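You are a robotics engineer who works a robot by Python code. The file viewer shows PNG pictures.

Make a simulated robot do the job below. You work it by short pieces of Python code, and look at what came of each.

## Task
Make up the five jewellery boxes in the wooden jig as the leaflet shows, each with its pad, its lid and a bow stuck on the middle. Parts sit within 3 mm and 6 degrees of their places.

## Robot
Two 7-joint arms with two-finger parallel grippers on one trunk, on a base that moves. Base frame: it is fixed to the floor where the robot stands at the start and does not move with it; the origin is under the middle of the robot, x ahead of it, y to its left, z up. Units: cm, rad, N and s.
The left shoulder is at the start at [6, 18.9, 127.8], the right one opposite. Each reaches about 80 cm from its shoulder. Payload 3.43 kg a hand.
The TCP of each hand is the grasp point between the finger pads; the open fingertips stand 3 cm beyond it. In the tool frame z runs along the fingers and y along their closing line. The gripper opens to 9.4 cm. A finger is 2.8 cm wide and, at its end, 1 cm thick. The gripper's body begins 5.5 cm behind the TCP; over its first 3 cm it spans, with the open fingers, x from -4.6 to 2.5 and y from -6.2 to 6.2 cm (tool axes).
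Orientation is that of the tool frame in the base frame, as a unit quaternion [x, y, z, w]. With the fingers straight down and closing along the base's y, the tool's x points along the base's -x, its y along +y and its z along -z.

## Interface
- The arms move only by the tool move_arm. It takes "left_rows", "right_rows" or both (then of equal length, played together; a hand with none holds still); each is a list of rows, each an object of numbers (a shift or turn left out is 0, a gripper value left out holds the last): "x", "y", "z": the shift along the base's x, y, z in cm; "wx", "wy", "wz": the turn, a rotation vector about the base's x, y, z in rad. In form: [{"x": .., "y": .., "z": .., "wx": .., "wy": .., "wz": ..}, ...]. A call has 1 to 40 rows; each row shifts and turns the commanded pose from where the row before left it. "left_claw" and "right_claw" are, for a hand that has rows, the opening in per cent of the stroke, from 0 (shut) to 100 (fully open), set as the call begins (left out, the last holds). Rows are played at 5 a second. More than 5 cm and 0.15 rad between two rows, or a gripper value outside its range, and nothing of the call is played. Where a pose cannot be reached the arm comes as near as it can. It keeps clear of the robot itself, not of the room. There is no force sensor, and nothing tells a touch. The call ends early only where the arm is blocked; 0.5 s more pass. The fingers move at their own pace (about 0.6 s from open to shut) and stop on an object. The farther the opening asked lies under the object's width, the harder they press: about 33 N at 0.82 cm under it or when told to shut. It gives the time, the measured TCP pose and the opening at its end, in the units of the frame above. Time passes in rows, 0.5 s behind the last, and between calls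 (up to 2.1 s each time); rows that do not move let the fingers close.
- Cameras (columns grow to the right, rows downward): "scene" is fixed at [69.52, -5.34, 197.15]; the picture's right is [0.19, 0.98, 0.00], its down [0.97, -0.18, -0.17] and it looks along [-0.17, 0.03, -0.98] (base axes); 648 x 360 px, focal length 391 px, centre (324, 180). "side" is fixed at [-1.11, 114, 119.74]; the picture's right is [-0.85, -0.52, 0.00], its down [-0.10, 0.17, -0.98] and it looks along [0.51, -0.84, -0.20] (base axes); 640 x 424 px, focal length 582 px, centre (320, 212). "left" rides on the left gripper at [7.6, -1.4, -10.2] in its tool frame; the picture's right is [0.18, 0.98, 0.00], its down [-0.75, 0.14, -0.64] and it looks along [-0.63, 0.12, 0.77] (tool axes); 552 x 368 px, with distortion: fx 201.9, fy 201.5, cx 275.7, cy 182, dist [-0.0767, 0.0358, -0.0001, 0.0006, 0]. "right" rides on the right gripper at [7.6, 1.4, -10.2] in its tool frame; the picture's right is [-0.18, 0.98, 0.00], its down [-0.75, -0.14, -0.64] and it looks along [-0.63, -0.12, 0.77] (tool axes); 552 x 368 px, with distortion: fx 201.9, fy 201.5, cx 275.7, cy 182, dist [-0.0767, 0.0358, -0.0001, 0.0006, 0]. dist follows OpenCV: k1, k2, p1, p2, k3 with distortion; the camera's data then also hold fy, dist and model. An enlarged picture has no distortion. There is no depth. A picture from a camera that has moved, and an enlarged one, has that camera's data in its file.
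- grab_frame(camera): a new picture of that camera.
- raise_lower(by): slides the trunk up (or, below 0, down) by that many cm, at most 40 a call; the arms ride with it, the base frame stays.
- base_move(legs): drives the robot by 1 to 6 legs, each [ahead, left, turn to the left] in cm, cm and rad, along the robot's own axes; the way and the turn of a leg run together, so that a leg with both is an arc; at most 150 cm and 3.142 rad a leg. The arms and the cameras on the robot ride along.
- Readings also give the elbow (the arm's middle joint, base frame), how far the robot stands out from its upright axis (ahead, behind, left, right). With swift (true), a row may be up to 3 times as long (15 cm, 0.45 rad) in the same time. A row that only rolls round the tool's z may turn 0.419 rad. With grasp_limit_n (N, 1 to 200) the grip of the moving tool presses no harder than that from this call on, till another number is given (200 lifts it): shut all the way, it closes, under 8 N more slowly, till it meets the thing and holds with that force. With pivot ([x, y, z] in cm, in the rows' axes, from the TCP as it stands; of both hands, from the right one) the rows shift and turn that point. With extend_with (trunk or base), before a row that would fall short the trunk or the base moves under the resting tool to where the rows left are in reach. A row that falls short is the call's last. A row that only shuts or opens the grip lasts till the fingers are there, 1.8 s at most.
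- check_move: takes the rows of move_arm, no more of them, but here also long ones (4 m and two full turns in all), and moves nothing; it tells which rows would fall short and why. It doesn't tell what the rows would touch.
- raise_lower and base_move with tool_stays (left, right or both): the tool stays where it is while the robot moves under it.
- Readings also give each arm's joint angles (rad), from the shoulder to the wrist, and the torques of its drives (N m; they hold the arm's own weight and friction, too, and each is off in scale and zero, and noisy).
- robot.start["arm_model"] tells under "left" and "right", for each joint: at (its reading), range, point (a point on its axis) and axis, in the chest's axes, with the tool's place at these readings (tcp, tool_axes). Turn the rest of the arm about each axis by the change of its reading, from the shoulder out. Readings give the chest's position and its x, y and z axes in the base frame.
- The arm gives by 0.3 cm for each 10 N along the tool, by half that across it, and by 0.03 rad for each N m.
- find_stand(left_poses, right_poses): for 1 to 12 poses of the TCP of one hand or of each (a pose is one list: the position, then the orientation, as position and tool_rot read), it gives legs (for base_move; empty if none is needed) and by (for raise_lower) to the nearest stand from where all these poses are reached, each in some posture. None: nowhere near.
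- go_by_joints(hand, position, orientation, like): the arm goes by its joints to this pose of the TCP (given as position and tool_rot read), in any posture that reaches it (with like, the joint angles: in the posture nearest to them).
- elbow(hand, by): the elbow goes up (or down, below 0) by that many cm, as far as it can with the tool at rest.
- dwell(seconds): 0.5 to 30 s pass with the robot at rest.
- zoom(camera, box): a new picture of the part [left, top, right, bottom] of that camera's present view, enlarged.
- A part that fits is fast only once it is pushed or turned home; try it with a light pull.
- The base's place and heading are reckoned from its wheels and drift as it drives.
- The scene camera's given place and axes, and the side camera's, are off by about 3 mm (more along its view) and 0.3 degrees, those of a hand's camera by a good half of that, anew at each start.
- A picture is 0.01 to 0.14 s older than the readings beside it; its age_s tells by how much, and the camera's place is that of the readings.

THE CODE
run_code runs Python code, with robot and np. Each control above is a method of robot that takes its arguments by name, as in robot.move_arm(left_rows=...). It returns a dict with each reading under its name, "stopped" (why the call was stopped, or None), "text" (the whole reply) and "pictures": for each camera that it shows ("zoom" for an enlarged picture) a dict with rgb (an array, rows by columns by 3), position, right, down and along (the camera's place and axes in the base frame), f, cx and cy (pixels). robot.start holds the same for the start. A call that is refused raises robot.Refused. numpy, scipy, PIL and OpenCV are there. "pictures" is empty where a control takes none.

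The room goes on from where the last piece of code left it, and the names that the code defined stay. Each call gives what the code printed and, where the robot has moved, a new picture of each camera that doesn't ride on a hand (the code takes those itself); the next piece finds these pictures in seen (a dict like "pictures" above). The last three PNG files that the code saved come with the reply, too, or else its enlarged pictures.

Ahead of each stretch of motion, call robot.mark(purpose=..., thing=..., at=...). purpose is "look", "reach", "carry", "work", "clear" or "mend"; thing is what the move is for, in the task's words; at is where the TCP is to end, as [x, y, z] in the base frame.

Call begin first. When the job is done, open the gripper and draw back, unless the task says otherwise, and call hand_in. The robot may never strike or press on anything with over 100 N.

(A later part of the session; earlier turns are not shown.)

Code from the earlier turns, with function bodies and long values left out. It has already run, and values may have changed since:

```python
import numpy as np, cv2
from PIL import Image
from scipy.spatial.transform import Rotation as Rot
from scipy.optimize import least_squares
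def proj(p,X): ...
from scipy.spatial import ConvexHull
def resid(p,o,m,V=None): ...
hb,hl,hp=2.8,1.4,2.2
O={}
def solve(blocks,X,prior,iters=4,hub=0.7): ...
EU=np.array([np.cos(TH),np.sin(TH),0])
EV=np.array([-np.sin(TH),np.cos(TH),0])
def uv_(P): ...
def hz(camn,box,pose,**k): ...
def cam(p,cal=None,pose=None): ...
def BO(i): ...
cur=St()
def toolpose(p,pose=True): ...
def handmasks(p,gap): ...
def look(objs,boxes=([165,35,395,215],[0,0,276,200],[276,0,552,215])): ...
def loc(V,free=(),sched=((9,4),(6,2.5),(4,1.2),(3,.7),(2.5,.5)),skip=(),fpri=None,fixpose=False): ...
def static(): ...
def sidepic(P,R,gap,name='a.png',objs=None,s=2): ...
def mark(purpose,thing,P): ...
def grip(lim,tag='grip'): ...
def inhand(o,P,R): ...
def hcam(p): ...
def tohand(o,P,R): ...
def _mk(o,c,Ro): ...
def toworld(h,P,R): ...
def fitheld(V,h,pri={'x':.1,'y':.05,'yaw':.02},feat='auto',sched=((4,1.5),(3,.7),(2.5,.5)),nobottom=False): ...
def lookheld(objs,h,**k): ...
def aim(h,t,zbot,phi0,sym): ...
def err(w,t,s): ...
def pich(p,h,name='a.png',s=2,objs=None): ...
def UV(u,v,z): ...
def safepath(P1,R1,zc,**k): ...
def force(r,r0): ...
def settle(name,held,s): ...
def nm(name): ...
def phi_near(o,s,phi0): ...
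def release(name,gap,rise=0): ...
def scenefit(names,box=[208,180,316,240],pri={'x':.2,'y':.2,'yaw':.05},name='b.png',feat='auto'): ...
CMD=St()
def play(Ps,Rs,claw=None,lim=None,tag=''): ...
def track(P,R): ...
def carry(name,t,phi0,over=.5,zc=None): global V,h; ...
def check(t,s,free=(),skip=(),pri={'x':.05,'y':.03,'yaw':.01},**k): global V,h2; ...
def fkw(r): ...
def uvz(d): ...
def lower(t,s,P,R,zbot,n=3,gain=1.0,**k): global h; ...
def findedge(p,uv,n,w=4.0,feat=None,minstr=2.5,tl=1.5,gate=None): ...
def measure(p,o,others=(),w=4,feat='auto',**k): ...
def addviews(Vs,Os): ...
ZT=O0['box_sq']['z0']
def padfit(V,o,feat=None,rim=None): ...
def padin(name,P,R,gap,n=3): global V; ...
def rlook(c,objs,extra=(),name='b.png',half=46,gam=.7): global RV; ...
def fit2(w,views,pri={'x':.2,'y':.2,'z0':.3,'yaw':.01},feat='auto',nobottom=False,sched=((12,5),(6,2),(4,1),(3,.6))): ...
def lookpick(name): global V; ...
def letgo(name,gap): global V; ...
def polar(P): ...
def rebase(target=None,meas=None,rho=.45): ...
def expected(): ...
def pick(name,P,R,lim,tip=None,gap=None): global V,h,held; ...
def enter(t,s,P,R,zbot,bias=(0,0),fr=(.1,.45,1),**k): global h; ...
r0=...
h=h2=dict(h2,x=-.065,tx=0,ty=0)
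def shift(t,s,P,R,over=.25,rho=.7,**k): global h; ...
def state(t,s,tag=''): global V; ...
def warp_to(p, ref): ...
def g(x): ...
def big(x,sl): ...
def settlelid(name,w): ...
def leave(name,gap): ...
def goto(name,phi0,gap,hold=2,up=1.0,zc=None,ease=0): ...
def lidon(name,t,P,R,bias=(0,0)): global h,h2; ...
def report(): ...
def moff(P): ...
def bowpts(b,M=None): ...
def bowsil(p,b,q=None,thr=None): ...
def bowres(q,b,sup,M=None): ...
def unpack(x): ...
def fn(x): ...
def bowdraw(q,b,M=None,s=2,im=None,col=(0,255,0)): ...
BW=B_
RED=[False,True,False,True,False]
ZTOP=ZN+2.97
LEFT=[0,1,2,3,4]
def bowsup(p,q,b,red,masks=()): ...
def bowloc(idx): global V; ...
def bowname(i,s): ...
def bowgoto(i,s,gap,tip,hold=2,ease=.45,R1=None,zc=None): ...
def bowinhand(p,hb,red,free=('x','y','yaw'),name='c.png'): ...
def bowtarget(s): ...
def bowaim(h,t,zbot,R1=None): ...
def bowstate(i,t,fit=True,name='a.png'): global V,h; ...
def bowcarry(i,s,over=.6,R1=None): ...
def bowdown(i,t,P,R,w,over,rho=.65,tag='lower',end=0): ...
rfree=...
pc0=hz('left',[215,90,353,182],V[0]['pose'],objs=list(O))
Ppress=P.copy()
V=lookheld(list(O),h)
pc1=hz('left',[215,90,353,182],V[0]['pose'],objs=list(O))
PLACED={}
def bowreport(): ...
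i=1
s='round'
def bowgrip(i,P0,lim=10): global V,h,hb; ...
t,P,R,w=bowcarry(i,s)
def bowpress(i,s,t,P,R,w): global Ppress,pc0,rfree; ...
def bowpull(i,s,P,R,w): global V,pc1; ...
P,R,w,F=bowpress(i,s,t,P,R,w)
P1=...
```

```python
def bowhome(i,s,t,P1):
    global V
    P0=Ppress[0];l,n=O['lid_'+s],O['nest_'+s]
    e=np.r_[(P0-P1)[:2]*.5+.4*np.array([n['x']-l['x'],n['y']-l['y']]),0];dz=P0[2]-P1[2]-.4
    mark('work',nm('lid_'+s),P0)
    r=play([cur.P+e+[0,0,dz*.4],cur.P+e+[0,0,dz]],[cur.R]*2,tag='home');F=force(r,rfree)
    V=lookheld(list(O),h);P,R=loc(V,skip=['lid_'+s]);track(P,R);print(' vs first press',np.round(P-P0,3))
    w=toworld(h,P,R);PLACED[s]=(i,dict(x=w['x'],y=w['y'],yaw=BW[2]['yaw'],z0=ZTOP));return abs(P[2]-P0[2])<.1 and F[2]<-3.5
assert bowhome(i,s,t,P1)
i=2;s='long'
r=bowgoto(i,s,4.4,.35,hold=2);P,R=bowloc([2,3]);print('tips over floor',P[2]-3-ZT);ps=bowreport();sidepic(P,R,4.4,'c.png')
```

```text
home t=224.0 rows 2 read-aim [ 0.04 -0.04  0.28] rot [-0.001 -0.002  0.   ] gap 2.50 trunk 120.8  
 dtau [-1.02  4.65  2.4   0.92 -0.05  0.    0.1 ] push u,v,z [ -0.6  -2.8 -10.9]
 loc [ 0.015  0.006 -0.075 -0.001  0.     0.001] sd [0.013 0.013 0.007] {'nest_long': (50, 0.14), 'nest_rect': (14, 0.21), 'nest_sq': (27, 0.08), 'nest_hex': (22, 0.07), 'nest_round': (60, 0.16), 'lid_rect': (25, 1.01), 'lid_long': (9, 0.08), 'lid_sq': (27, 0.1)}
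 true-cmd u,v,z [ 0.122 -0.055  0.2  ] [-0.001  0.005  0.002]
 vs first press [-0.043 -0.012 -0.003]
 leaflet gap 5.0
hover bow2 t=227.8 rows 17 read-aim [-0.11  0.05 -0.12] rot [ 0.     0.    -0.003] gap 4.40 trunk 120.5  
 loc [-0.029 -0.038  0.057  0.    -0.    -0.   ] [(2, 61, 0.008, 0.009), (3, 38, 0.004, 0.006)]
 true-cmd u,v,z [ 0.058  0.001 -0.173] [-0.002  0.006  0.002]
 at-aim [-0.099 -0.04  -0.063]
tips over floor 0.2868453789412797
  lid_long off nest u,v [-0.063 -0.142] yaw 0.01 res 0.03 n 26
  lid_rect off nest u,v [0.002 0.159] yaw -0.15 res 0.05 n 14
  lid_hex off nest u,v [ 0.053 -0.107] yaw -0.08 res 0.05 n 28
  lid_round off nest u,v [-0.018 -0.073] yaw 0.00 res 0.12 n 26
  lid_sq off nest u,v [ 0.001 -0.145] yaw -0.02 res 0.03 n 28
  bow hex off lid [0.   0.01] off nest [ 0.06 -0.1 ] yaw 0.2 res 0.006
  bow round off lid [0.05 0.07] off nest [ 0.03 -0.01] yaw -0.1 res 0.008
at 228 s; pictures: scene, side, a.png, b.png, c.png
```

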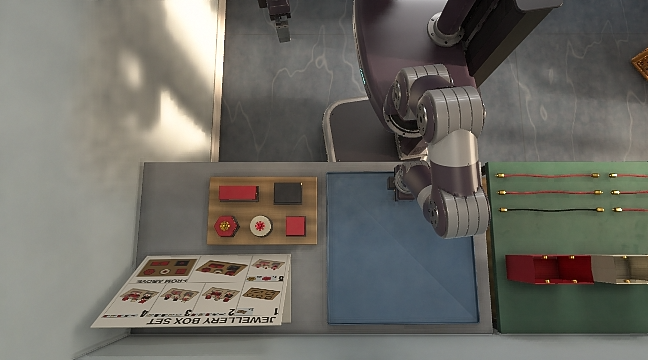

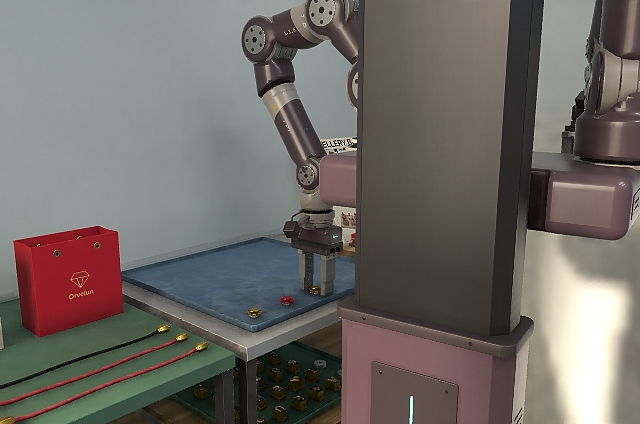

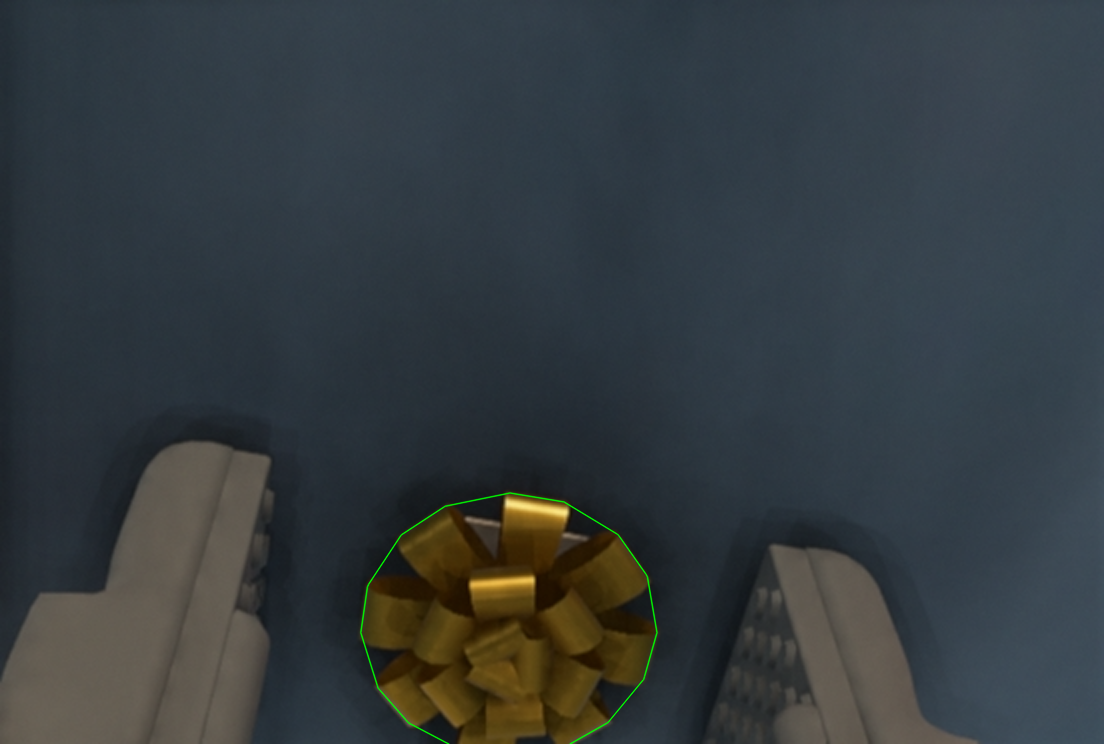

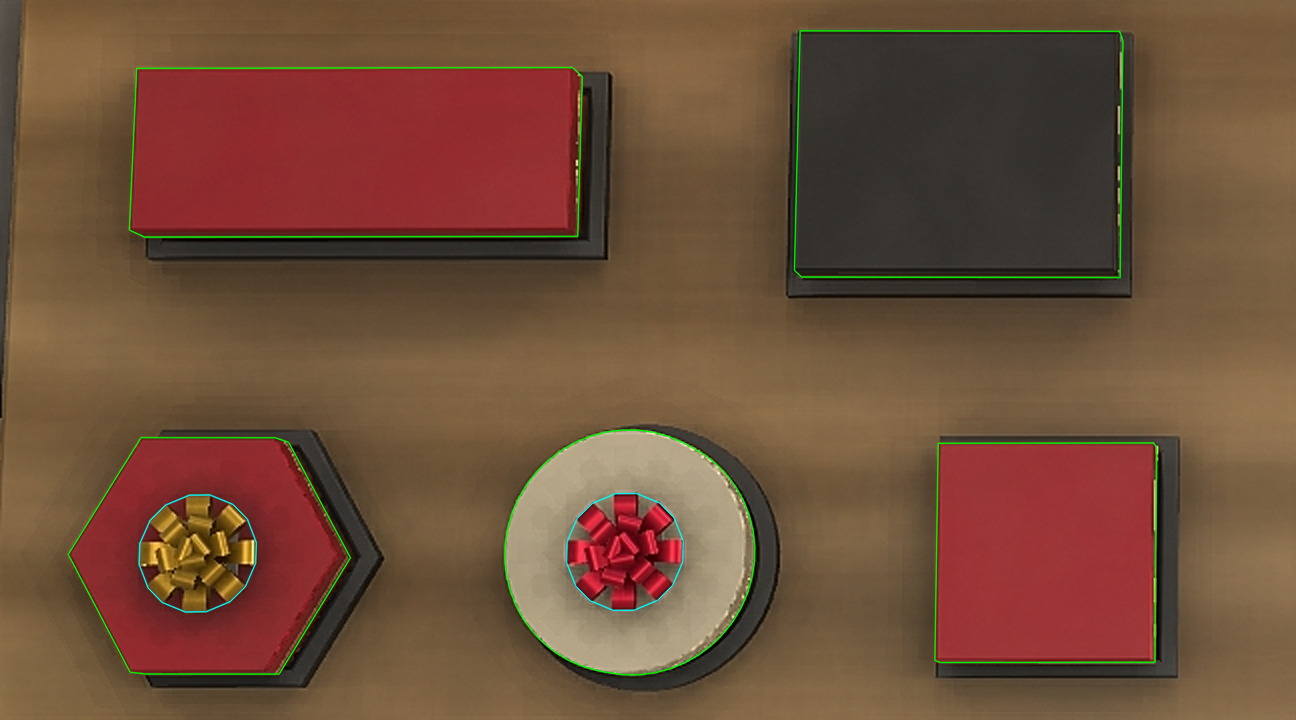

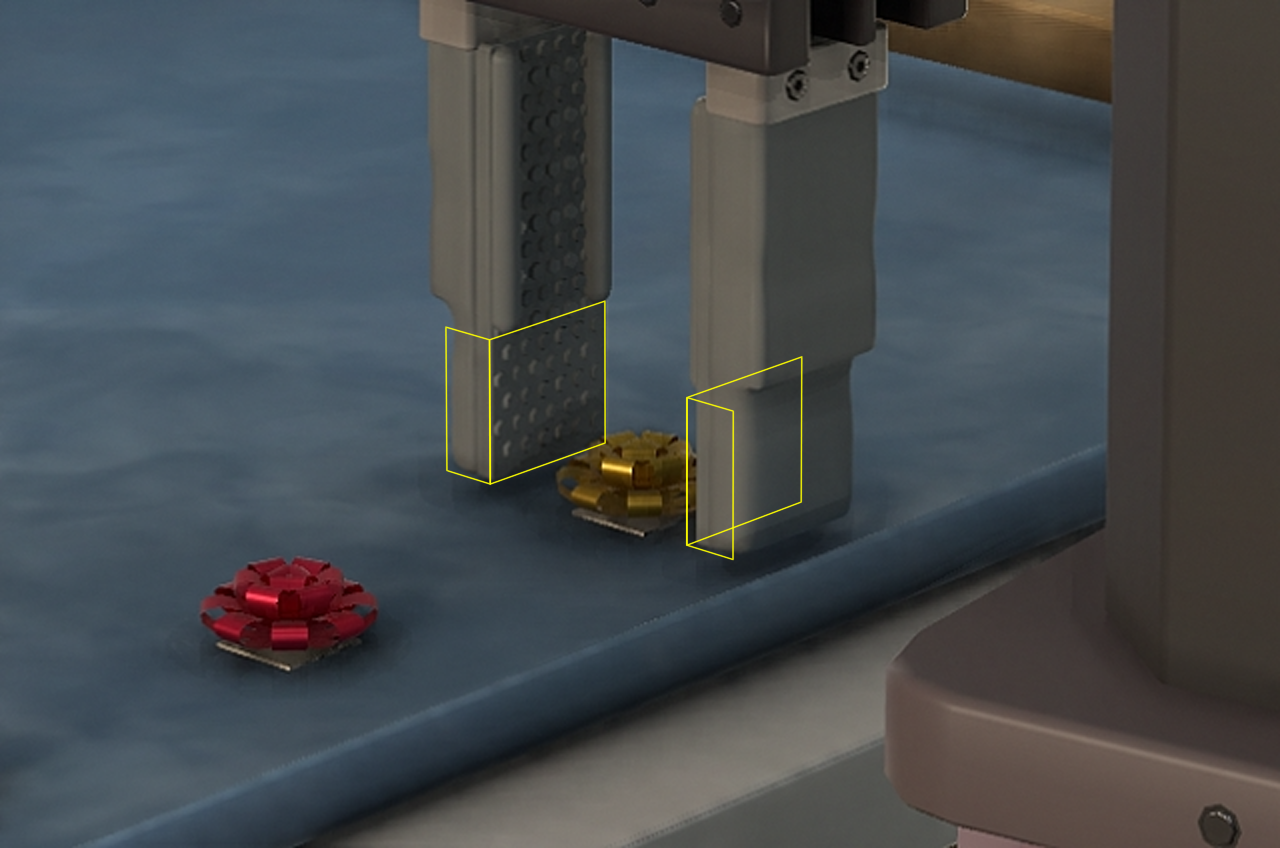

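```python
P,R=bowgrip(i,P);t,P,R,w=bowcarry(i,s)
```

```text
grip t=229.6 rows 1 read-aim [-0.11  0.01 -0.08] rot [-0.    -0.003 -0.006] gap 2.49 trunk 120.5  
 z read 83.946 before 83.810
 guess {'x': -0.037, 'y': 0.017, 'z0': -3.352, 'yaw': 1.58, 'tx': -0.004, 'ty': 0.0}
 bow in hand {'x': -0.066, 'y': 0.016, 'z0': -3.352, 'yaw': 1.586} n 38 res 0.005 0.007
 leaflet gap 13.8
carry bow2 t=233.0 rows 16 read-aim [-0.04 -0.03  0.02] rot [ 0.004  0.001 -0.006] gap 2.49 trunk 120.3  
 loc [-0.005 -0.065 -0.1   -0.    -0.001 -0.   ] sd [0.012 0.014 0.007] {'nest_long': (53, 0.09), 'nest_hex': (44, 0.1), 'nest_round': (40, 0.21), 'lid_long': (48, 0.19), 'lid_hex': (35, 0.11), 'lid_round': (35, 0.3)}
 true-cmd u,v,z [-0.027  0.016 -0.044] [0.003 0.008 0.   ]
 bow in hand {'x': -0.065, 'y': 0.018, 'z0': -3.352, 'yaw': 1.58} n 37 res -0.001 0.010
 ERR du -0.130 dv 0.048 yaw -0.5 deg tilt 0.005 0.007 underside 0.67 over the lid
at 233 s; pictures: scene, side, c.png, a.png
```

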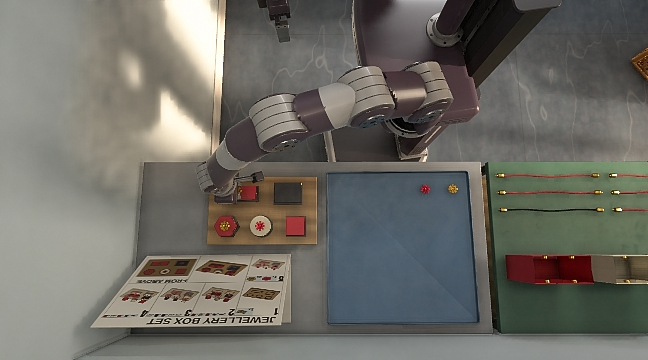

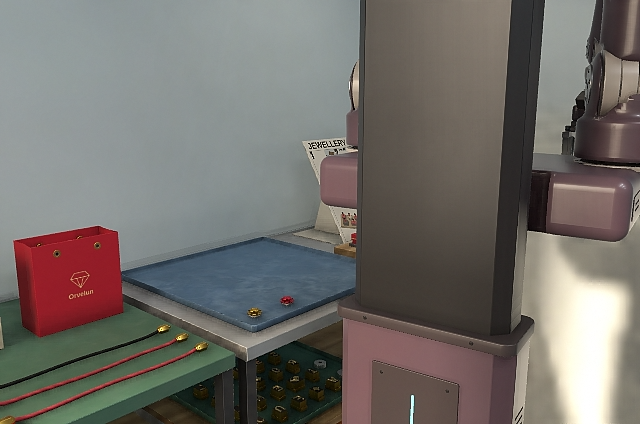

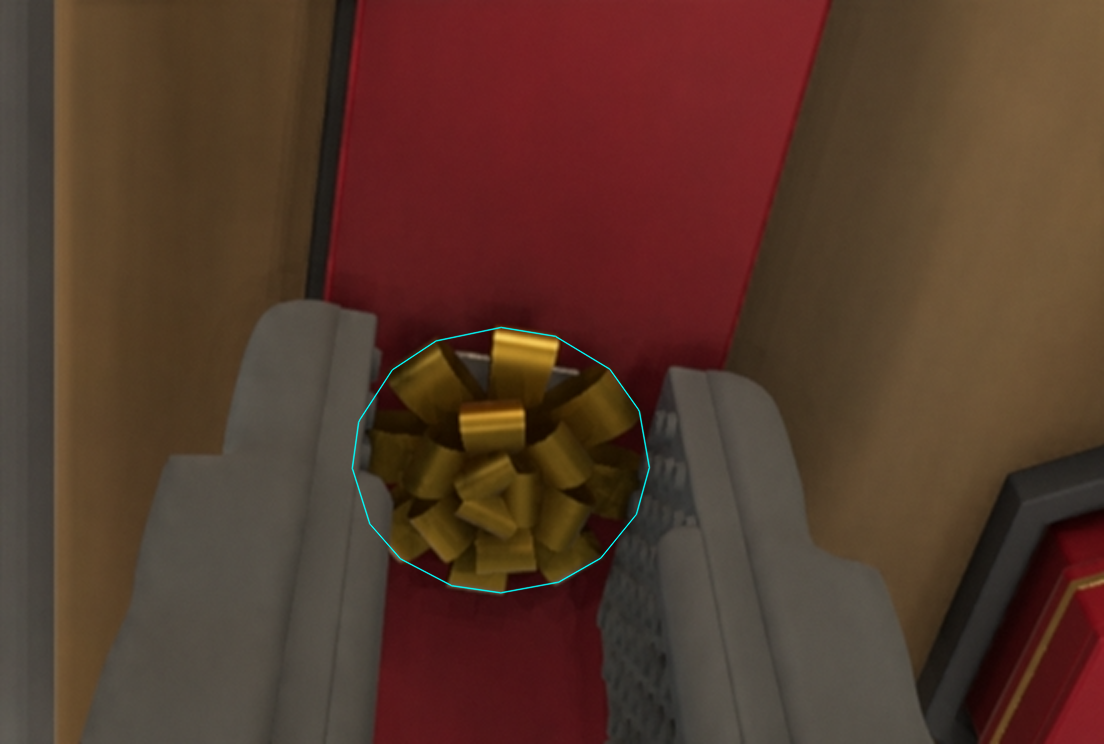

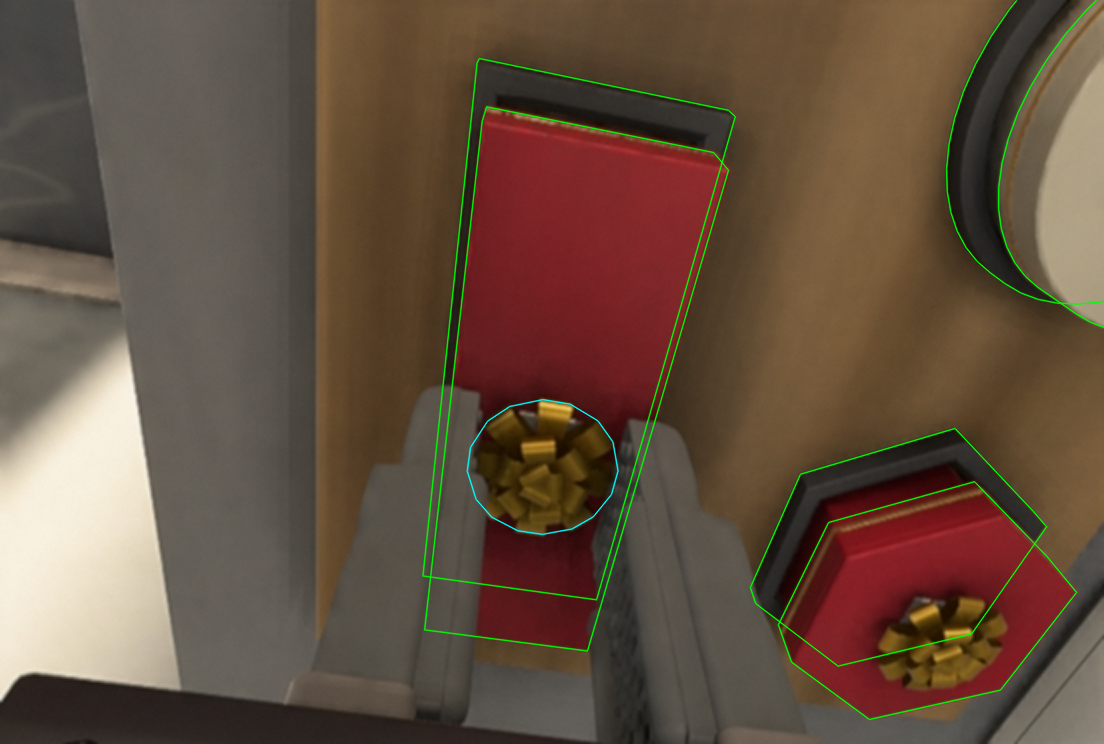

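```python
P,R,w,F=bowpress(i,s,t,P,R,w)
if F[2]<-5: P1,R1=bowpull(i,s,P,R,w)
```

```text
press t=234.3 rows 6 read-aim [ 0.08 -0.09  0.27] rot [-0.005  0.002 -0.003] gap 2.50 trunk 120.4  
 dtau [-0.3   4.67  1.98  0.75 -0.2  -0.57  0.05] push u,v,z [  0.8  -3.7 -11.5]
 loc [ 0.139  0.063 -0.023  0.    -0.001 -0.   ] sd [0.012 0.013 0.008] {'nest_long': (45, 0.15), 'nest_hex': (45, 0.16), 'nest_round': (36, 0.27), 'lid_long': (48, 0.38), 'lid_hex': (38, 0.17), 'lid_round': (34, 0.31)}
 true-cmd u,v,z [ 0.088 -0.059  0.274] [-0.002  0.009 -0.   ]
 bow in hand {'x': -0.013, 'y': 0.011, 'z0': -3.352, 'yaw': 1.604} n 40 res -0.016 0.009
 ERR du 0.067 dv -0.072 yaw -0.5 deg tilt -0.000 0.008 underside -0.10 over the lid
pull t=235.2 rows 2 read-aim [ 0.17 -0.05 -0.11] rot [-0.005  0.002 -0.003] gap 2.49 trunk 120.4  
 dtau [-0.65  0.32 -0.51 -0.24 -0.19 -0.02  0.11] push u,v,z [-0.7 -1.5 -0.9]
 loc [-0.067 -0.014  0.033  0.    -0.    -0.001] sd [0.016 0.014 0.01 ] {'nest_long': (41, 0.1), 'nest_hex': (44, 0.16), 'nest_round': (36, 0.15), 'lid_hex': (38, 0.13), 'lid_round': (37, 0.16)}
 true-cmd u,v,z [ 0.177 -0.05  -0.142] [-0.001  0.007  0.   ]
risen [ 0.088 -0.009  0.152]
at 235 s; pictures: scene, side, c.png, a.png, b.png
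```

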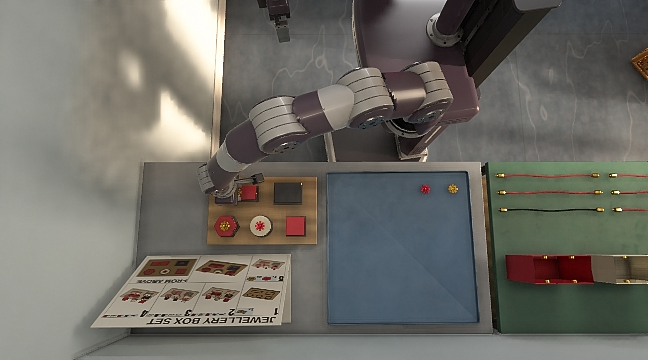

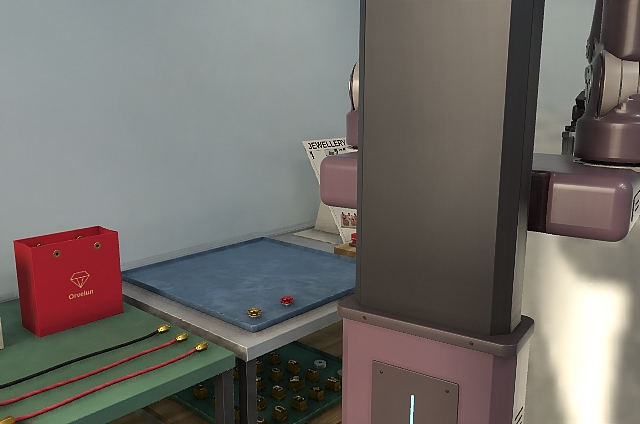

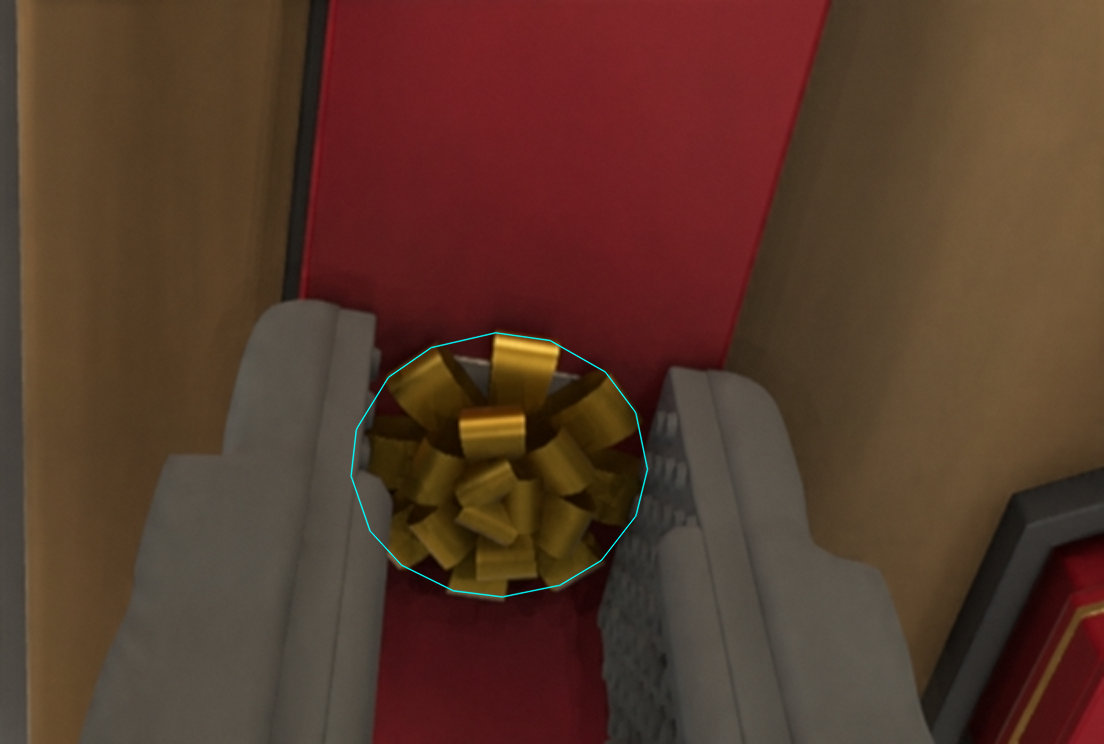

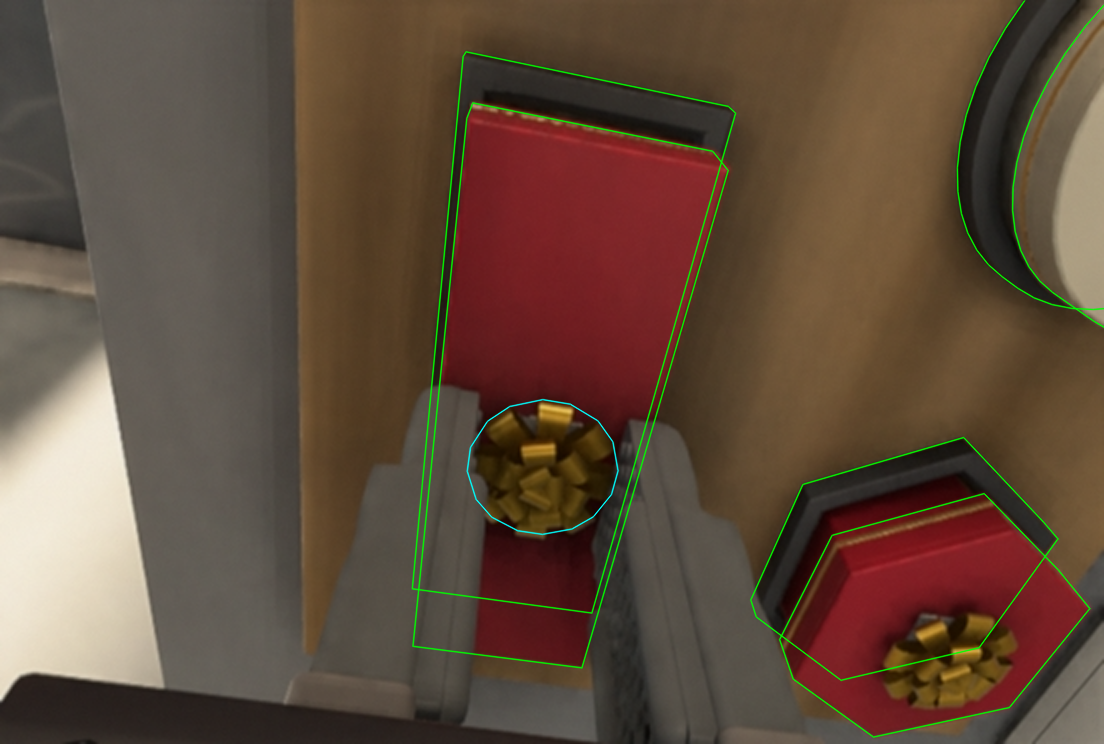

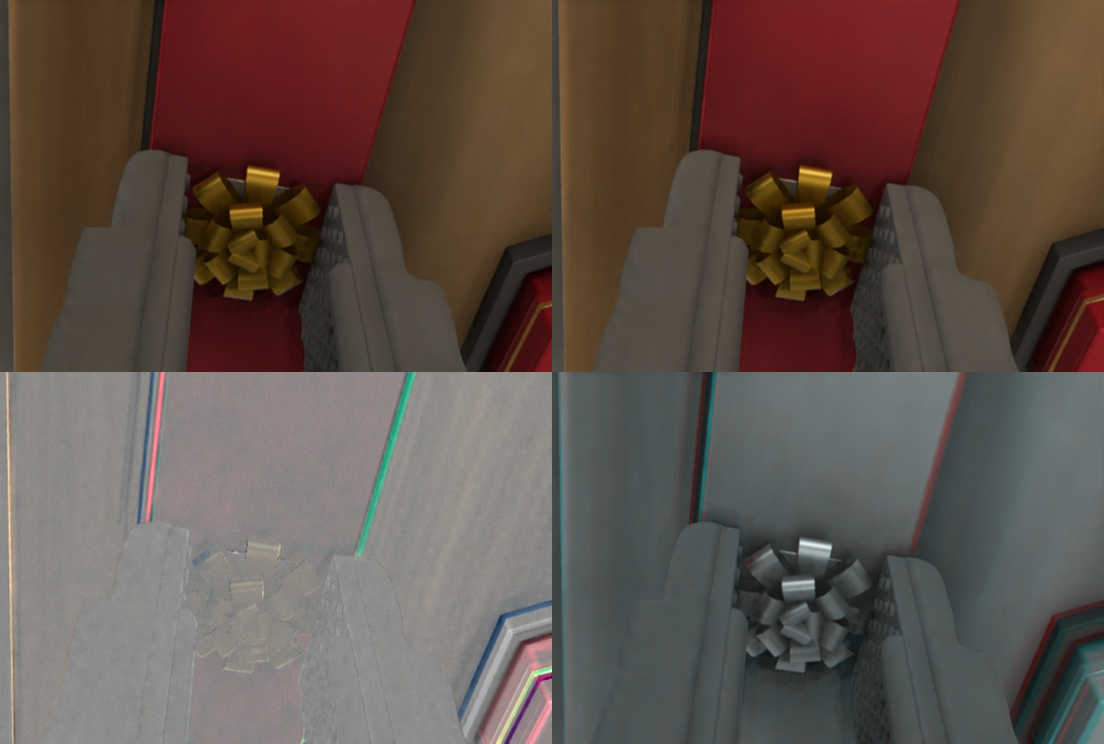

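```python
Vpull=V;l0=dict(O['lid_long'])
for p in (pc0,pc1): p['masks']=handmasks(p,2.5)+[ (lambda U:U[ConvexHull(U).vertices])(proj(hcam(p),bowpts(h))) ]
def lidfit(Vs,n,ks=('x','y','z0','yaw'),pri=(.3,.3,.3,.05)):
    o=dict(O[n]);X={k:float(o[k]) for k in ks};X0=dict(X)
    for w_,hub in ((8,3),(5,1.5),(3,.7),(2.5,.5)):
        bl=[]
        for p in Vs:
            q=cam(p);m=measure(q,dict(o,**X),w=w_,nobottom=True)
            if m is not None: bl.append((list(X),lambda X,q=q,m=m:resid(q,dict(o,**X),m),min(1,14/len(m[0]))/.25))
        sd,rs=solve(bl,X,{k:(X0[k],pp) for k,pp in zip(ks,pri)},2,hub)
    print(n,'du,dv',np.round(uv_([X['x']-X0['x'],X['y']-X0['y']]),3),{k:(round(float(X[k]-X0[k]),3),round(float(sd[k]),3)) for k in ks[2:]},[(len(r),round(float(np.median(np.abs(r))),2)) for r in rs]);return dict(o,**X)
a0=lidfit([pc0],'lid_long');a1=lidfit([pc1],'lid_long');a2=lidfit(Vpull,'lid_long')
pich(Vpull[0],h,'a.png')
pr1=rlook([t['x'],t['y'],ZTOP],['lid_long'],name='c.png',half=60)
print(Ppress[0],P1)
```

```text
lid_long du,dv [ 0.009 -0.   ] {'z0': (0.009, 0.023), 'yaw': (-0.001, 0.004)} [(7, 0.03)]
lid_long du,dv [ 0.033 -0.   ] {'z0': (-0.014, 0.024), 'yaw': (-0.0, 0.005)} [(7, 0.08)]
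lid_long du,dv [0.029 0.035] {'z0': (-0.019, 0.019), 'yaw': (-0.001, 0.004)} [(18, 0.09), (12, 0.08), (16, 0.07)]
 loc [-0.02  -0.098 -0.107 -0.    -0.001  0.   ] sd [0.041 0.052 0.055] {'nest_long': (27, 0.1), 'nest_rect': (17, 0.04), 'nest_hex': (12, 0.09), 'nest_round': (17, 0.17), 'lid_rect': (13, 0.25), 'lid_hex': (9, 0.16)}
[ 49.144 -27.031  88.296] [ 49.232 -27.039  88.448]
at 235 s; pictures: a.png, c.png
```

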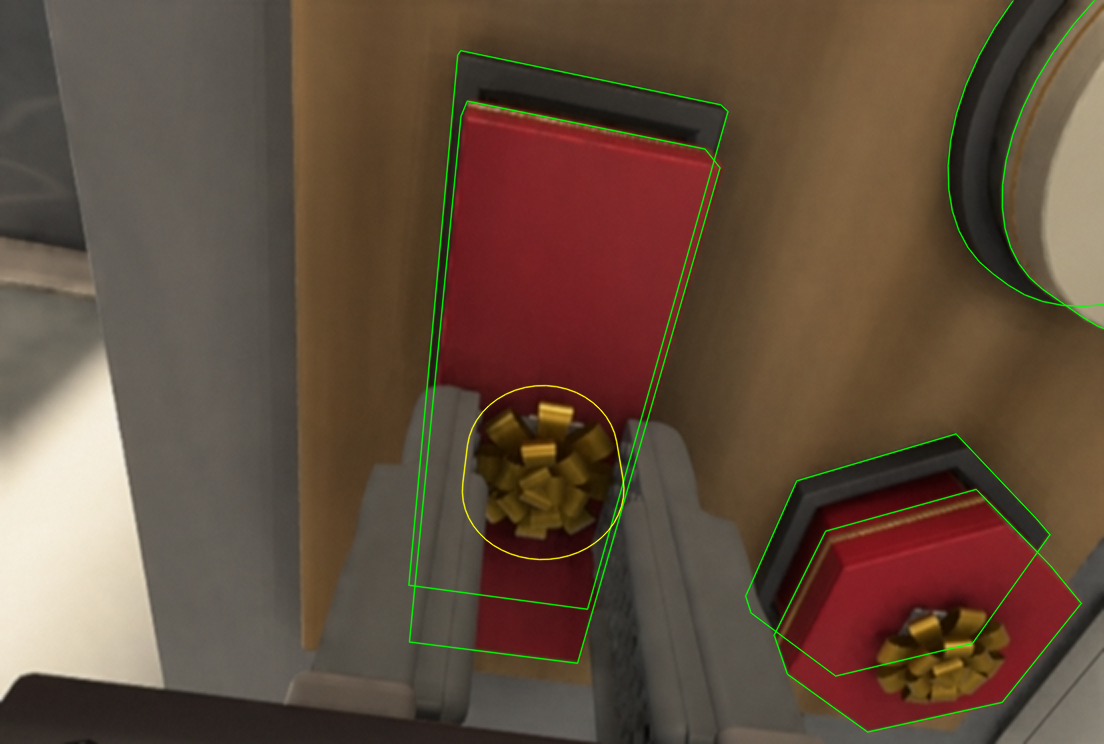

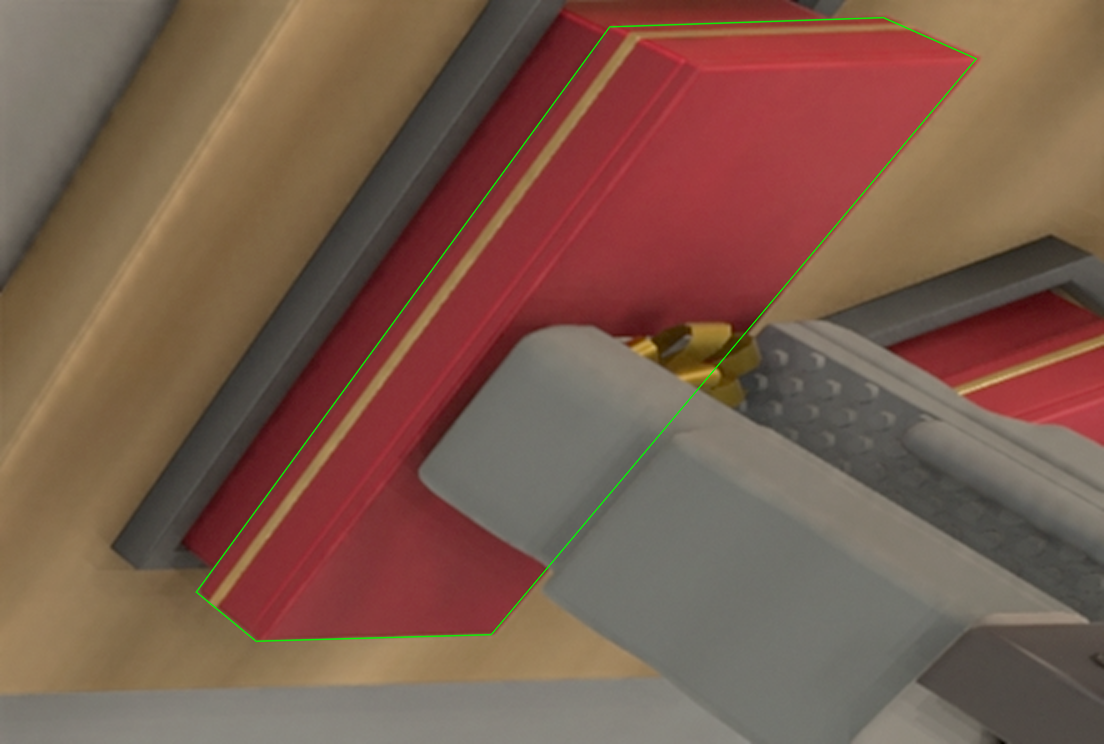

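```python
import io,contextlib
prev=None
for k,(tag,pth,r) in enumerate(CMD.all):
    if tag.startswith('carry') : r0=r;print('--',tag,'t=%.1f'%r['t']);continue
    if tag.startswith('hover') or tag in('down','grip','open'): continue
    with contextlib.redirect_stdout(io.StringIO()): F=force(r,r0)
    print('   ',k,tag,'t=%.1f'%r['t'],'rows',len(pth)-1,'dz %.2f'%(pth[-1][0][2]-pth[0][0][2]),'cmd z %.2f'%pth[-1][0][2],'read z %.2f'%r['left_position'][2],'F',np.round([F@EU,F@EV,F[2]],1),'gap',r['left_finger_gap'])
```

```text
-- carry box_rect t=27.9
    3 lower t=28.8 rows 3 dz -1.21 cmd z 86.42 read z 86.26 F [1.2 1.2 0.5] gap 5.12
-- carry box_hex t=41.5
    8 lower t=42.5 rows 3 dz -1.28 cmd z 86.27 read z 86.32 F [-0.4 -2.2 -3. ] gap 4.84
-- carry box_sq t=54.4
    13 lower t=55.5 rows 4 dz -1.46 cmd z 86.17 read z 86.24 F [-0.   0.7 -5.4] gap 4.44
-- carry box_round t=68.9
    18 lower t=69.8 rows 3 dz -1.35 cmd z 86.27 read z 86.26 F [-0.4 -0.4 -3.2] gap 5.1
-- carry pad_long t=81.1
    23 enter t=82.2 rows 3 dz -0.58 cmd z 88.93 read z 88.79 F [1.9 1.6 1.2] gap 2.77
    24 deeper t=82.8 rows 2 dz -0.91 cmd z 88.02 read z 87.95 F [1.9 1.1 0.8] gap 2.77
-- carry pad_rect t=95.1
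    30 shift t=95.8 rows 2 dz -0.02 cmd z 89.63 read z 89.38 F [-1.2 -0.2 -0.2] gap 4.65
    31 deeper t=96.6 rows 3 dz -1.49 cmd z 88.14 read z 88.10 F [-2.3  0.7  2.2] gap 4.65
-- carry pad_hex t=108.3
    37 enter t=109.3 rows 3 dz -0.81 cmd z 88.74 read z 88.69 F [0.6 0.5 0.5] gap 4.35
    38 deeper t=110.1 rows 2 dz -0.70 cmd z 88.04 read z 87.82 F [ 0.4 -0.2  0.3] gap 4.35
-- carry pad_round t=123.1
    44 enter t=124.7 rows 3 dz -0.72 cmd z 88.90 read z 88.70 F [-0.7  0.8  1.3] gap 4.58
    45 deeper t=125.4 rows 2 dz -0.83 cmd z 88.07 read z 87.96 F [-1.6  0.8  1.9] gap 4.58
-- carry pad_sq t=133.6
    51 enter t=134.6 rows 3 dz -0.85 cmd z 88.90 read z 88.68 F [-0.3 -0.6 -0.3] gap 3.95
    52 deeper t=135.4 rows 2 dz -0.91 cmd z 87.99 read z 87.87 F [ 0.  -0.5 -0.7] gap 3.95
-- carry lid_long t=147.4
    58 shift t=148.1 rows 2 dz -0.13 cmd z 88.34 read z 88.28 F [ 0.7 -1.4 -1.6] gap 3.89
    59 enter t=148.9 rows 3 dz -0.75 cmd z 87.58 read z 87.38 F [ 0.2 -0.4  0.5] gap 3.89
    60 press t=149.8 rows 3 dz -1.00 cmd z 86.58 read z 86.83 F [ 1.3 -2.  -8.1] gap 3.89
    61 press t=150.5 rows 2 dz -0.30 cmd z 86.28 read z 86.82 F [ -1.7  -1.7 -14. ] gap 3.89
    62 pull t=151.6 rows 3 dz 0.95 cmd z 87.23 read z 87.11 F [ 0.9 -1.7 -2.4] gap 3.89
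    63 press t=152.9 rows 6 dz -1.42 cmd z 85.81 read z 86.74 F [ -1.2  -4.7 -24.3] gap 3.86
    64 pull t=154.0 rows 3 dz 1.40 cmd z 87.21 read z 87.21 F [ 0.3 -1.7 -1.9] gap 3.86
    65 press t=154.7 rows 3 dz -0.67 cmd z 86.54 read z 86.73 F [-1.5 -2.9 -9.9] gap 3.87
-- carry lid_rect t=166.6
    70 enter t=167.6 rows 3 dz -0.65 cmd z 88.02 read z 87.80 F [ 1.4  1.  -0. ] gap 5.77
    71 press t=168.4 rows 4 dz -1.40 cmd z 86.61 read z 86.99 F [ -2.6  -1.1 -10. ] gap 5.77
-- carry lid_hex t=176.9
    76 shift t=177.5 rows 2 dz -0.35 cmd z 88.32 read z 88.19 F [-1.2  1.4  1.2] gap 5.46
    77 enter t=178.7 rows 3 dz -0.58 cmd z 87.75 read z 87.48 F [-1.2  1.5  1.2] gap 5.46
    78 press t=179.7 rows 4 dz -1.21 cmd z 86.54 read z 86.84 F [ -1.4  -2.2 -10.1] gap 5.46
-- carry lid_round t=189.5
    83 shift t=190.1 rows 2 dz -0.19 cmd z 88.46 read z 88.04 F [-0.1 -1.2 -1.5] gap 5.77
    84 enter t=191.1 rows 3 dz -0.59 cmd z 87.87 read z 87.65 F [-0.9  0.   0.3] gap 5.77
    85 press t=191.9 rows 4 dz -1.30 cmd z 86.56 read z 86.92 F [ -1.   -2.5 -13.7] gap 5.77
-- carry lid_sq t=199.3
    90 enter t=200.3 rows 3 dz -0.85 cmd z 87.64 read z 87.29 F [-1.3 -0.3  0.5] gap 5.1
    91 press t=201.4 rows 4 dz -1.22 cmd z 86.41 read z 86.74 F [  0.   -0.2 -12.9] gap 5.1
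-- carry bow0 t=209.6
    96 lower t=210.1 rows 2 dz -0.27 cmd z 88.90 read z 88.61 F [-0.2 -0.6 -0.7] gap 2.52
    97 press t=211.2 rows 5 dz -0.62 cmd z 88.28 read z 88.34 F [  2.9  -4.4 -10.6] gap 2.53
    98 pull t=212.1 rows 2 dz 0.85 cmd z 89.13 read z 88.86 F [ 0.7 -2.2 -2.8] gap 2.52
    99 press t=212.7 rows 3 dz -0.85 cmd z 88.28 read z 88.39 F [ 0.8 -2.5 -7.6] gap 2.52
-- carry bow1 t=221.4
    103 press t=222.6 rows 6 dz -1.00 cmd z 88.12 read z 88.25 F [-0.9 -3.7 -9.5] gap 2.51
    104 pull t=223.4 rows 2 dz 0.62 cmd z 88.74 read z 88.59 F [-0.5 -0.4  0.3] gap 2.5
    105 home t=224.0 rows 2 dz -0.58 cmd z 88.16 read z 88.31 F [ -0.6  -2.8 -10.9] gap 2.5
-- carry bow2 t=233.0
    109 press t=234.3 rows 6 dz -1.09 cmd z 88.02 read z 88.25 F [  0.8  -3.7 -11.5] gap 2.5
    110 pull t=235.2 rows 2 dz 0.57 cmd z 88.59 read z 88.44 F [-0.7 -1.5 -0.9] gap 2.49
at 235 s; pictures: none, as the robot has not moved
```

```python
h['z0']=-3.265;hb=bowinhand(pc1 if False else dict(pc1,masks=handmasks(pc1,2.5)),h,False);h.update({k:hb[k] for k in ('x','y','yaw')})
l=O['lid_long'];t=dict(t,x=.8*a2['x']+.2*O['nest_long']['x'],y=.8*a2['y']+.2*O['nest_long']['y'])
w=toworld(h,P1,R1);print(uv_([w['x']-t['x'],w['y']-t['y']]),w['z0']-ZTOP,w['tx'],w['ty'])
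rebase(meas=P1,rho=.6);cur.P[2]=P1[2];cur.R=R1
Rl=Rot.from_rotvec([-w['tx']*.7,-w['ty']*.7,0])*R1
Pn,_=bowaim(h,t,ZTOP+1.2,Rl);mark('mend',bowname(i,s),Pn)
play([cur.P+[0,0,.45],Pn],[R1,Rl],lim=18,tag='lift clear');P,R,w=bowstate(i,t)
```

```text
bow in hand {'x': -0.054, 'y': 0.02, 'z0': -3.265, 'yaw': 1.584} n 37 res -0.008 0.008
[ 0.152 -0.072] 0.1360375292256606 0.000621039715961275 0.005599249292608256
lift clear t=235.9 rows 2 read-aim [ 0.13 -0.11 -0.14] rot [ 0.    -0.003 -0.   ] gap 2.47 trunk 120.4  
 loc [ 0.04  -0.057  0.024 -0.001 -0.     0.001] sd [0.013 0.015 0.008] {'nest_long': (49, 0.16), 'nest_hex': (41, 0.13), 'nest_round': (40, 0.18), 'lid_long': (52, 0.29), 'lid_hex': (36, 0.07), 'lid_round': (37, 0.45)}
 true-cmd u,v,z [ 0.26  -0.078 -0.185] [0.    0.004 0.002]
 bow in hand {'x': -0.052, 'y': 0.031, 'z0': -3.265, 'yaw': 1.579} n 37 res -0.004 0.013
 ERR du 0.132 dv -0.034 yaw -0.5 deg tilt 0.002 -0.001 underside 1.16 over the lid
at 236 s; pictures: scene, side, c.png, a.png
```

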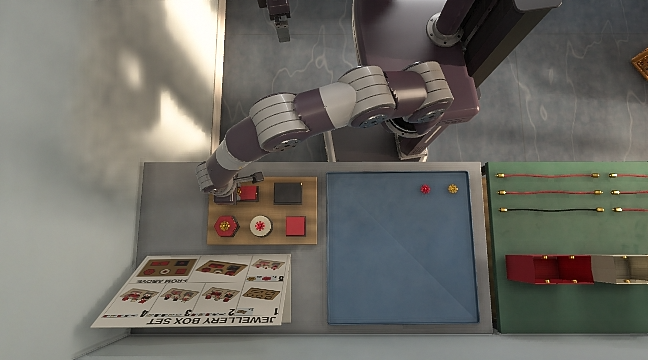

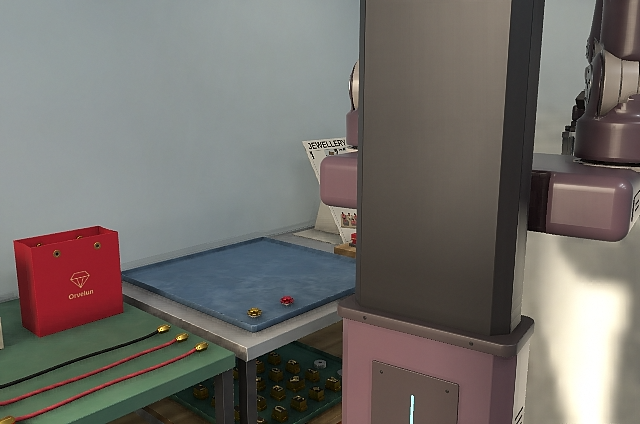

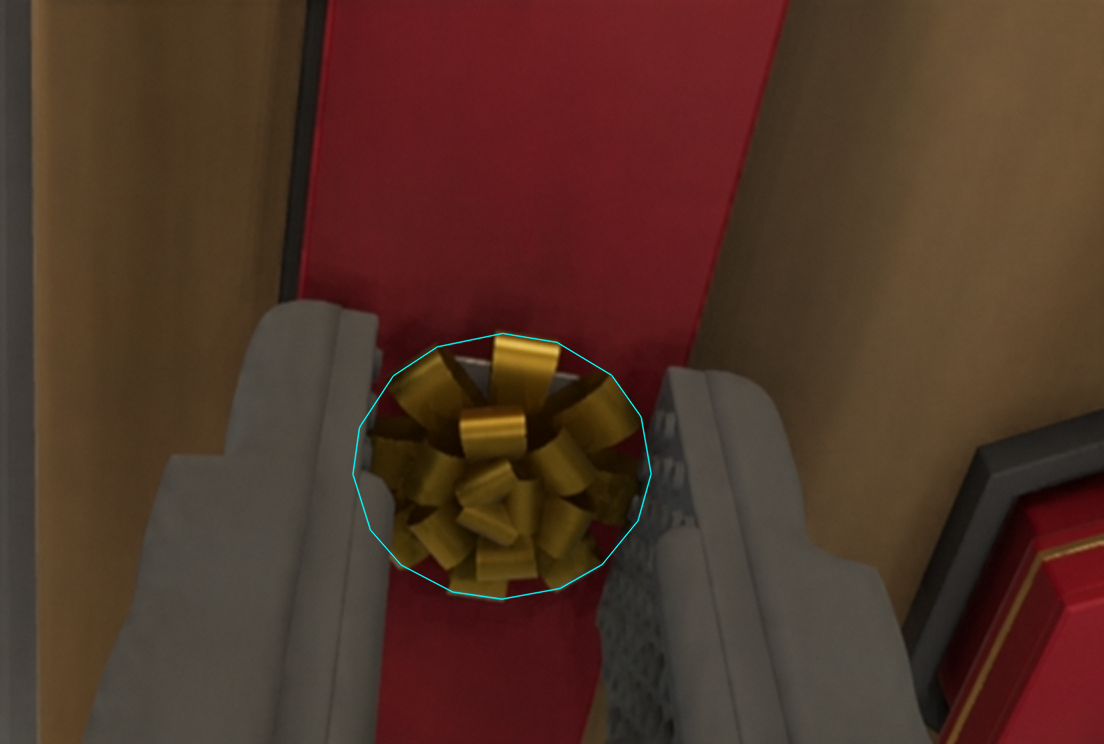

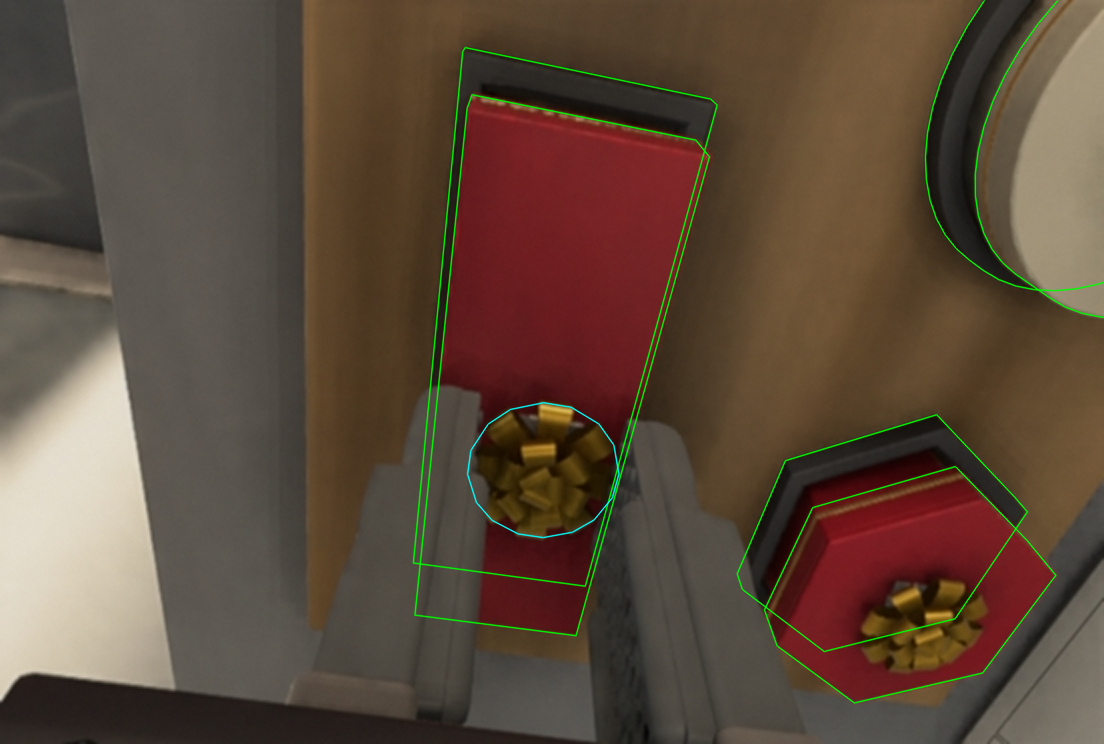

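```python
def bowpress(i,s,t,P,R,w,over=-.65,rho=.6,end=3):
    global rfree,Ppress,pc0,Vpress
    rfree=cur.r;mark('work',bowname(i,s),P+[0,0,ZTOP-w['z0']]);r=bowdown(i,t,P,R,w,over,rho=rho,tag='press',end=end);F=force(r,rfree);P,R,w=bowstate(i,t,fit=False)
    pc0=hz('left',[215,90,353,182],V[0]['pose'],objs=list(O));Ppress=(P.copy(),R);Vpress=V;return P,R,w,F
def bowpull(i,s,P,R,w,by=.35):
    global V,pc1
    d=P[2]-cur.P[2];mark('work',bowname(i,s),P+[0,0,by])
    r=play([cur.P+[0,0,d],cur.P+[0,0,d+by]],[cur.R]*2,tag='pull');force(r,rfree)
    V=lookheld(list(O),h);P1,R1=loc(V,skip=['lid_'+s]);track(P1,R1);print('risen',np.round(P1-P,3));lidfit(V,'lid_'+s)
    pc1=hz('left',[215,90,353,182],V[0]['pose'],objs=list(O))
    a,b=Vpress[0]['rgb'],V[0]['rgb'];df=np.clip(128+2*(b.astype(int)-a.astype(int)),0,255).astype(np.uint8)
    a2_,b2_=pc0['rgb'],pc1['rgb'];df2=np.clip(128+2*(b2_.astype(int)-a2_.astype(int)),0,255).astype(np.uint8)
    Image.fromarray(np.vstack([np.hstack([a,b]),np.hstack([df,df2])])).save('b.png');return P1,R1
mark('mend',bowname(i,s),P+[0,0,ZTOP-w['z0']]);bowdown(i,t,P,R,w,.22,rho=.7);P,R,w=bowstate(i,t)
if np.hypot(w['x']-t['x'],w['y']-t['y'])<.15:
    P,R,w,F=bowpress(i,s,t,P,R,w,rho=.8)
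    if F[2]<-5: P1,R1=bowpull(i,s,P,R,w);pr1=rlook([t['x'],t['y'],ZTOP],['lid_long'],name='c.png',half=60)
```

```text
lower t=236.6 rows 2 read-aim [-0.04 -0.1  -0.04] rot [-0.002 -0.001 -0.004] gap 2.47 trunk 120.4  
 loc [ 0.067 -0.022  0.061  0.001 -0.001 -0.   ] sd [0.012 0.013 0.008] {'nest_long': (56, 0.13), 'nest_hex': (46, 0.19), 'nest_round': (39, 0.3), 'lid_long': (49, 0.38), 'lid_hex': (38, 0.23), 'lid_round': (34, 0.34)}
 true-cmd u,v,z [ 0.141 -0.103 -0.266] [-0.001  0.004  0.   ]
 bow in hand {'x': -0.054, 'y': 0.014, 'z0': -3.265, 'yaw': 1.586} n 32 res -0.011 0.007
 ERR du -0.085 dv -0.042 yaw -0.2 deg tilt 0.001 -0.001 underside 0.14 over the lid
press t=237.9 rows 6 read-aim [-0.04 -0.08  0.62] rot [-0.    -0.001 -0.   ] gap 2.47 trunk 120.4  
 dtau [ 0.61  4.79  2.7   0.46  0.   -0.58 -0.01] push u,v,z [  2.5  -3.4 -12.5]
 loc [-0.104 -0.022 -0.014  0.001 -0.001 -0.   ] sd [0.012 0.013 0.008] {'nest_long': (54, 0.14), 'nest_hex': (45, 0.19), 'nest_round': (40, 0.33), 'lid_long': (48, 0.46), 'lid_hex': (36, 0.25), 'lid_round': (34, 0.34)}
 true-cmd u,v,z [ 0.106 -0.099  0.337] [-0.002  0.004  0.001]
 bow in hand {'x': -0.052, 'y': 0.015, 'z0': -3.265, 'yaw': 1.587} n 32 res -0.011 0.008
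 ERR du -0.026 dv -0.014 yaw -0.1 deg tilt -0.000 -0.001 underside -0.05 over the lid
pull t=238.7 rows 2 read-aim [ 0.24 -0.02  0.13] rot [-0.    -0.001 -0.003] gap 2.47 trunk 120.4  
 dtau [ 0.44  0.82 -0.34 -0.38 -0.04  0.13  0.04] push u,v,z [ 1.4 -1.3 -2.1]
 loc [ 0.021 -0.135  0.066 -0.    -0.    -0.   ] sd [0.016 0.014 0.009] {'nest_long': (52, 0.12), 'nest_hex': (44, 0.15), 'nest_round': (40, 0.14), 'lid_hex': (37, 0.1), 'lid_round': (35, 0.27)}
 true-cmd u,v,z [ 0.188 -0.094 -0.183] [-0.001  0.003  0.   ]
risen [ 0.081 -0.011  0.433]
lid_long du,dv [0.023 0.032] {'z0': (-0.011, 0.018), 'yaw': (-0.002, 0.004)} [(19, 0.09), (12, 0.11), (17, 0.11)]
 loc [-0.027 -0.099 -0.114 -0.    -0.001  0.001] sd [0.041 0.052 0.056] {'nest_long': (27, 0.11), 'nest_rect': (17, 0.04), 'nest_hex': (10, 0.06), 'nest_round': (17, 0.15), 'lid_rect': (14, 0.31), 'lid_hex': (9, 0.27)}
at 239 s; pictures: scene, side, a.png, b.png, c.png
```

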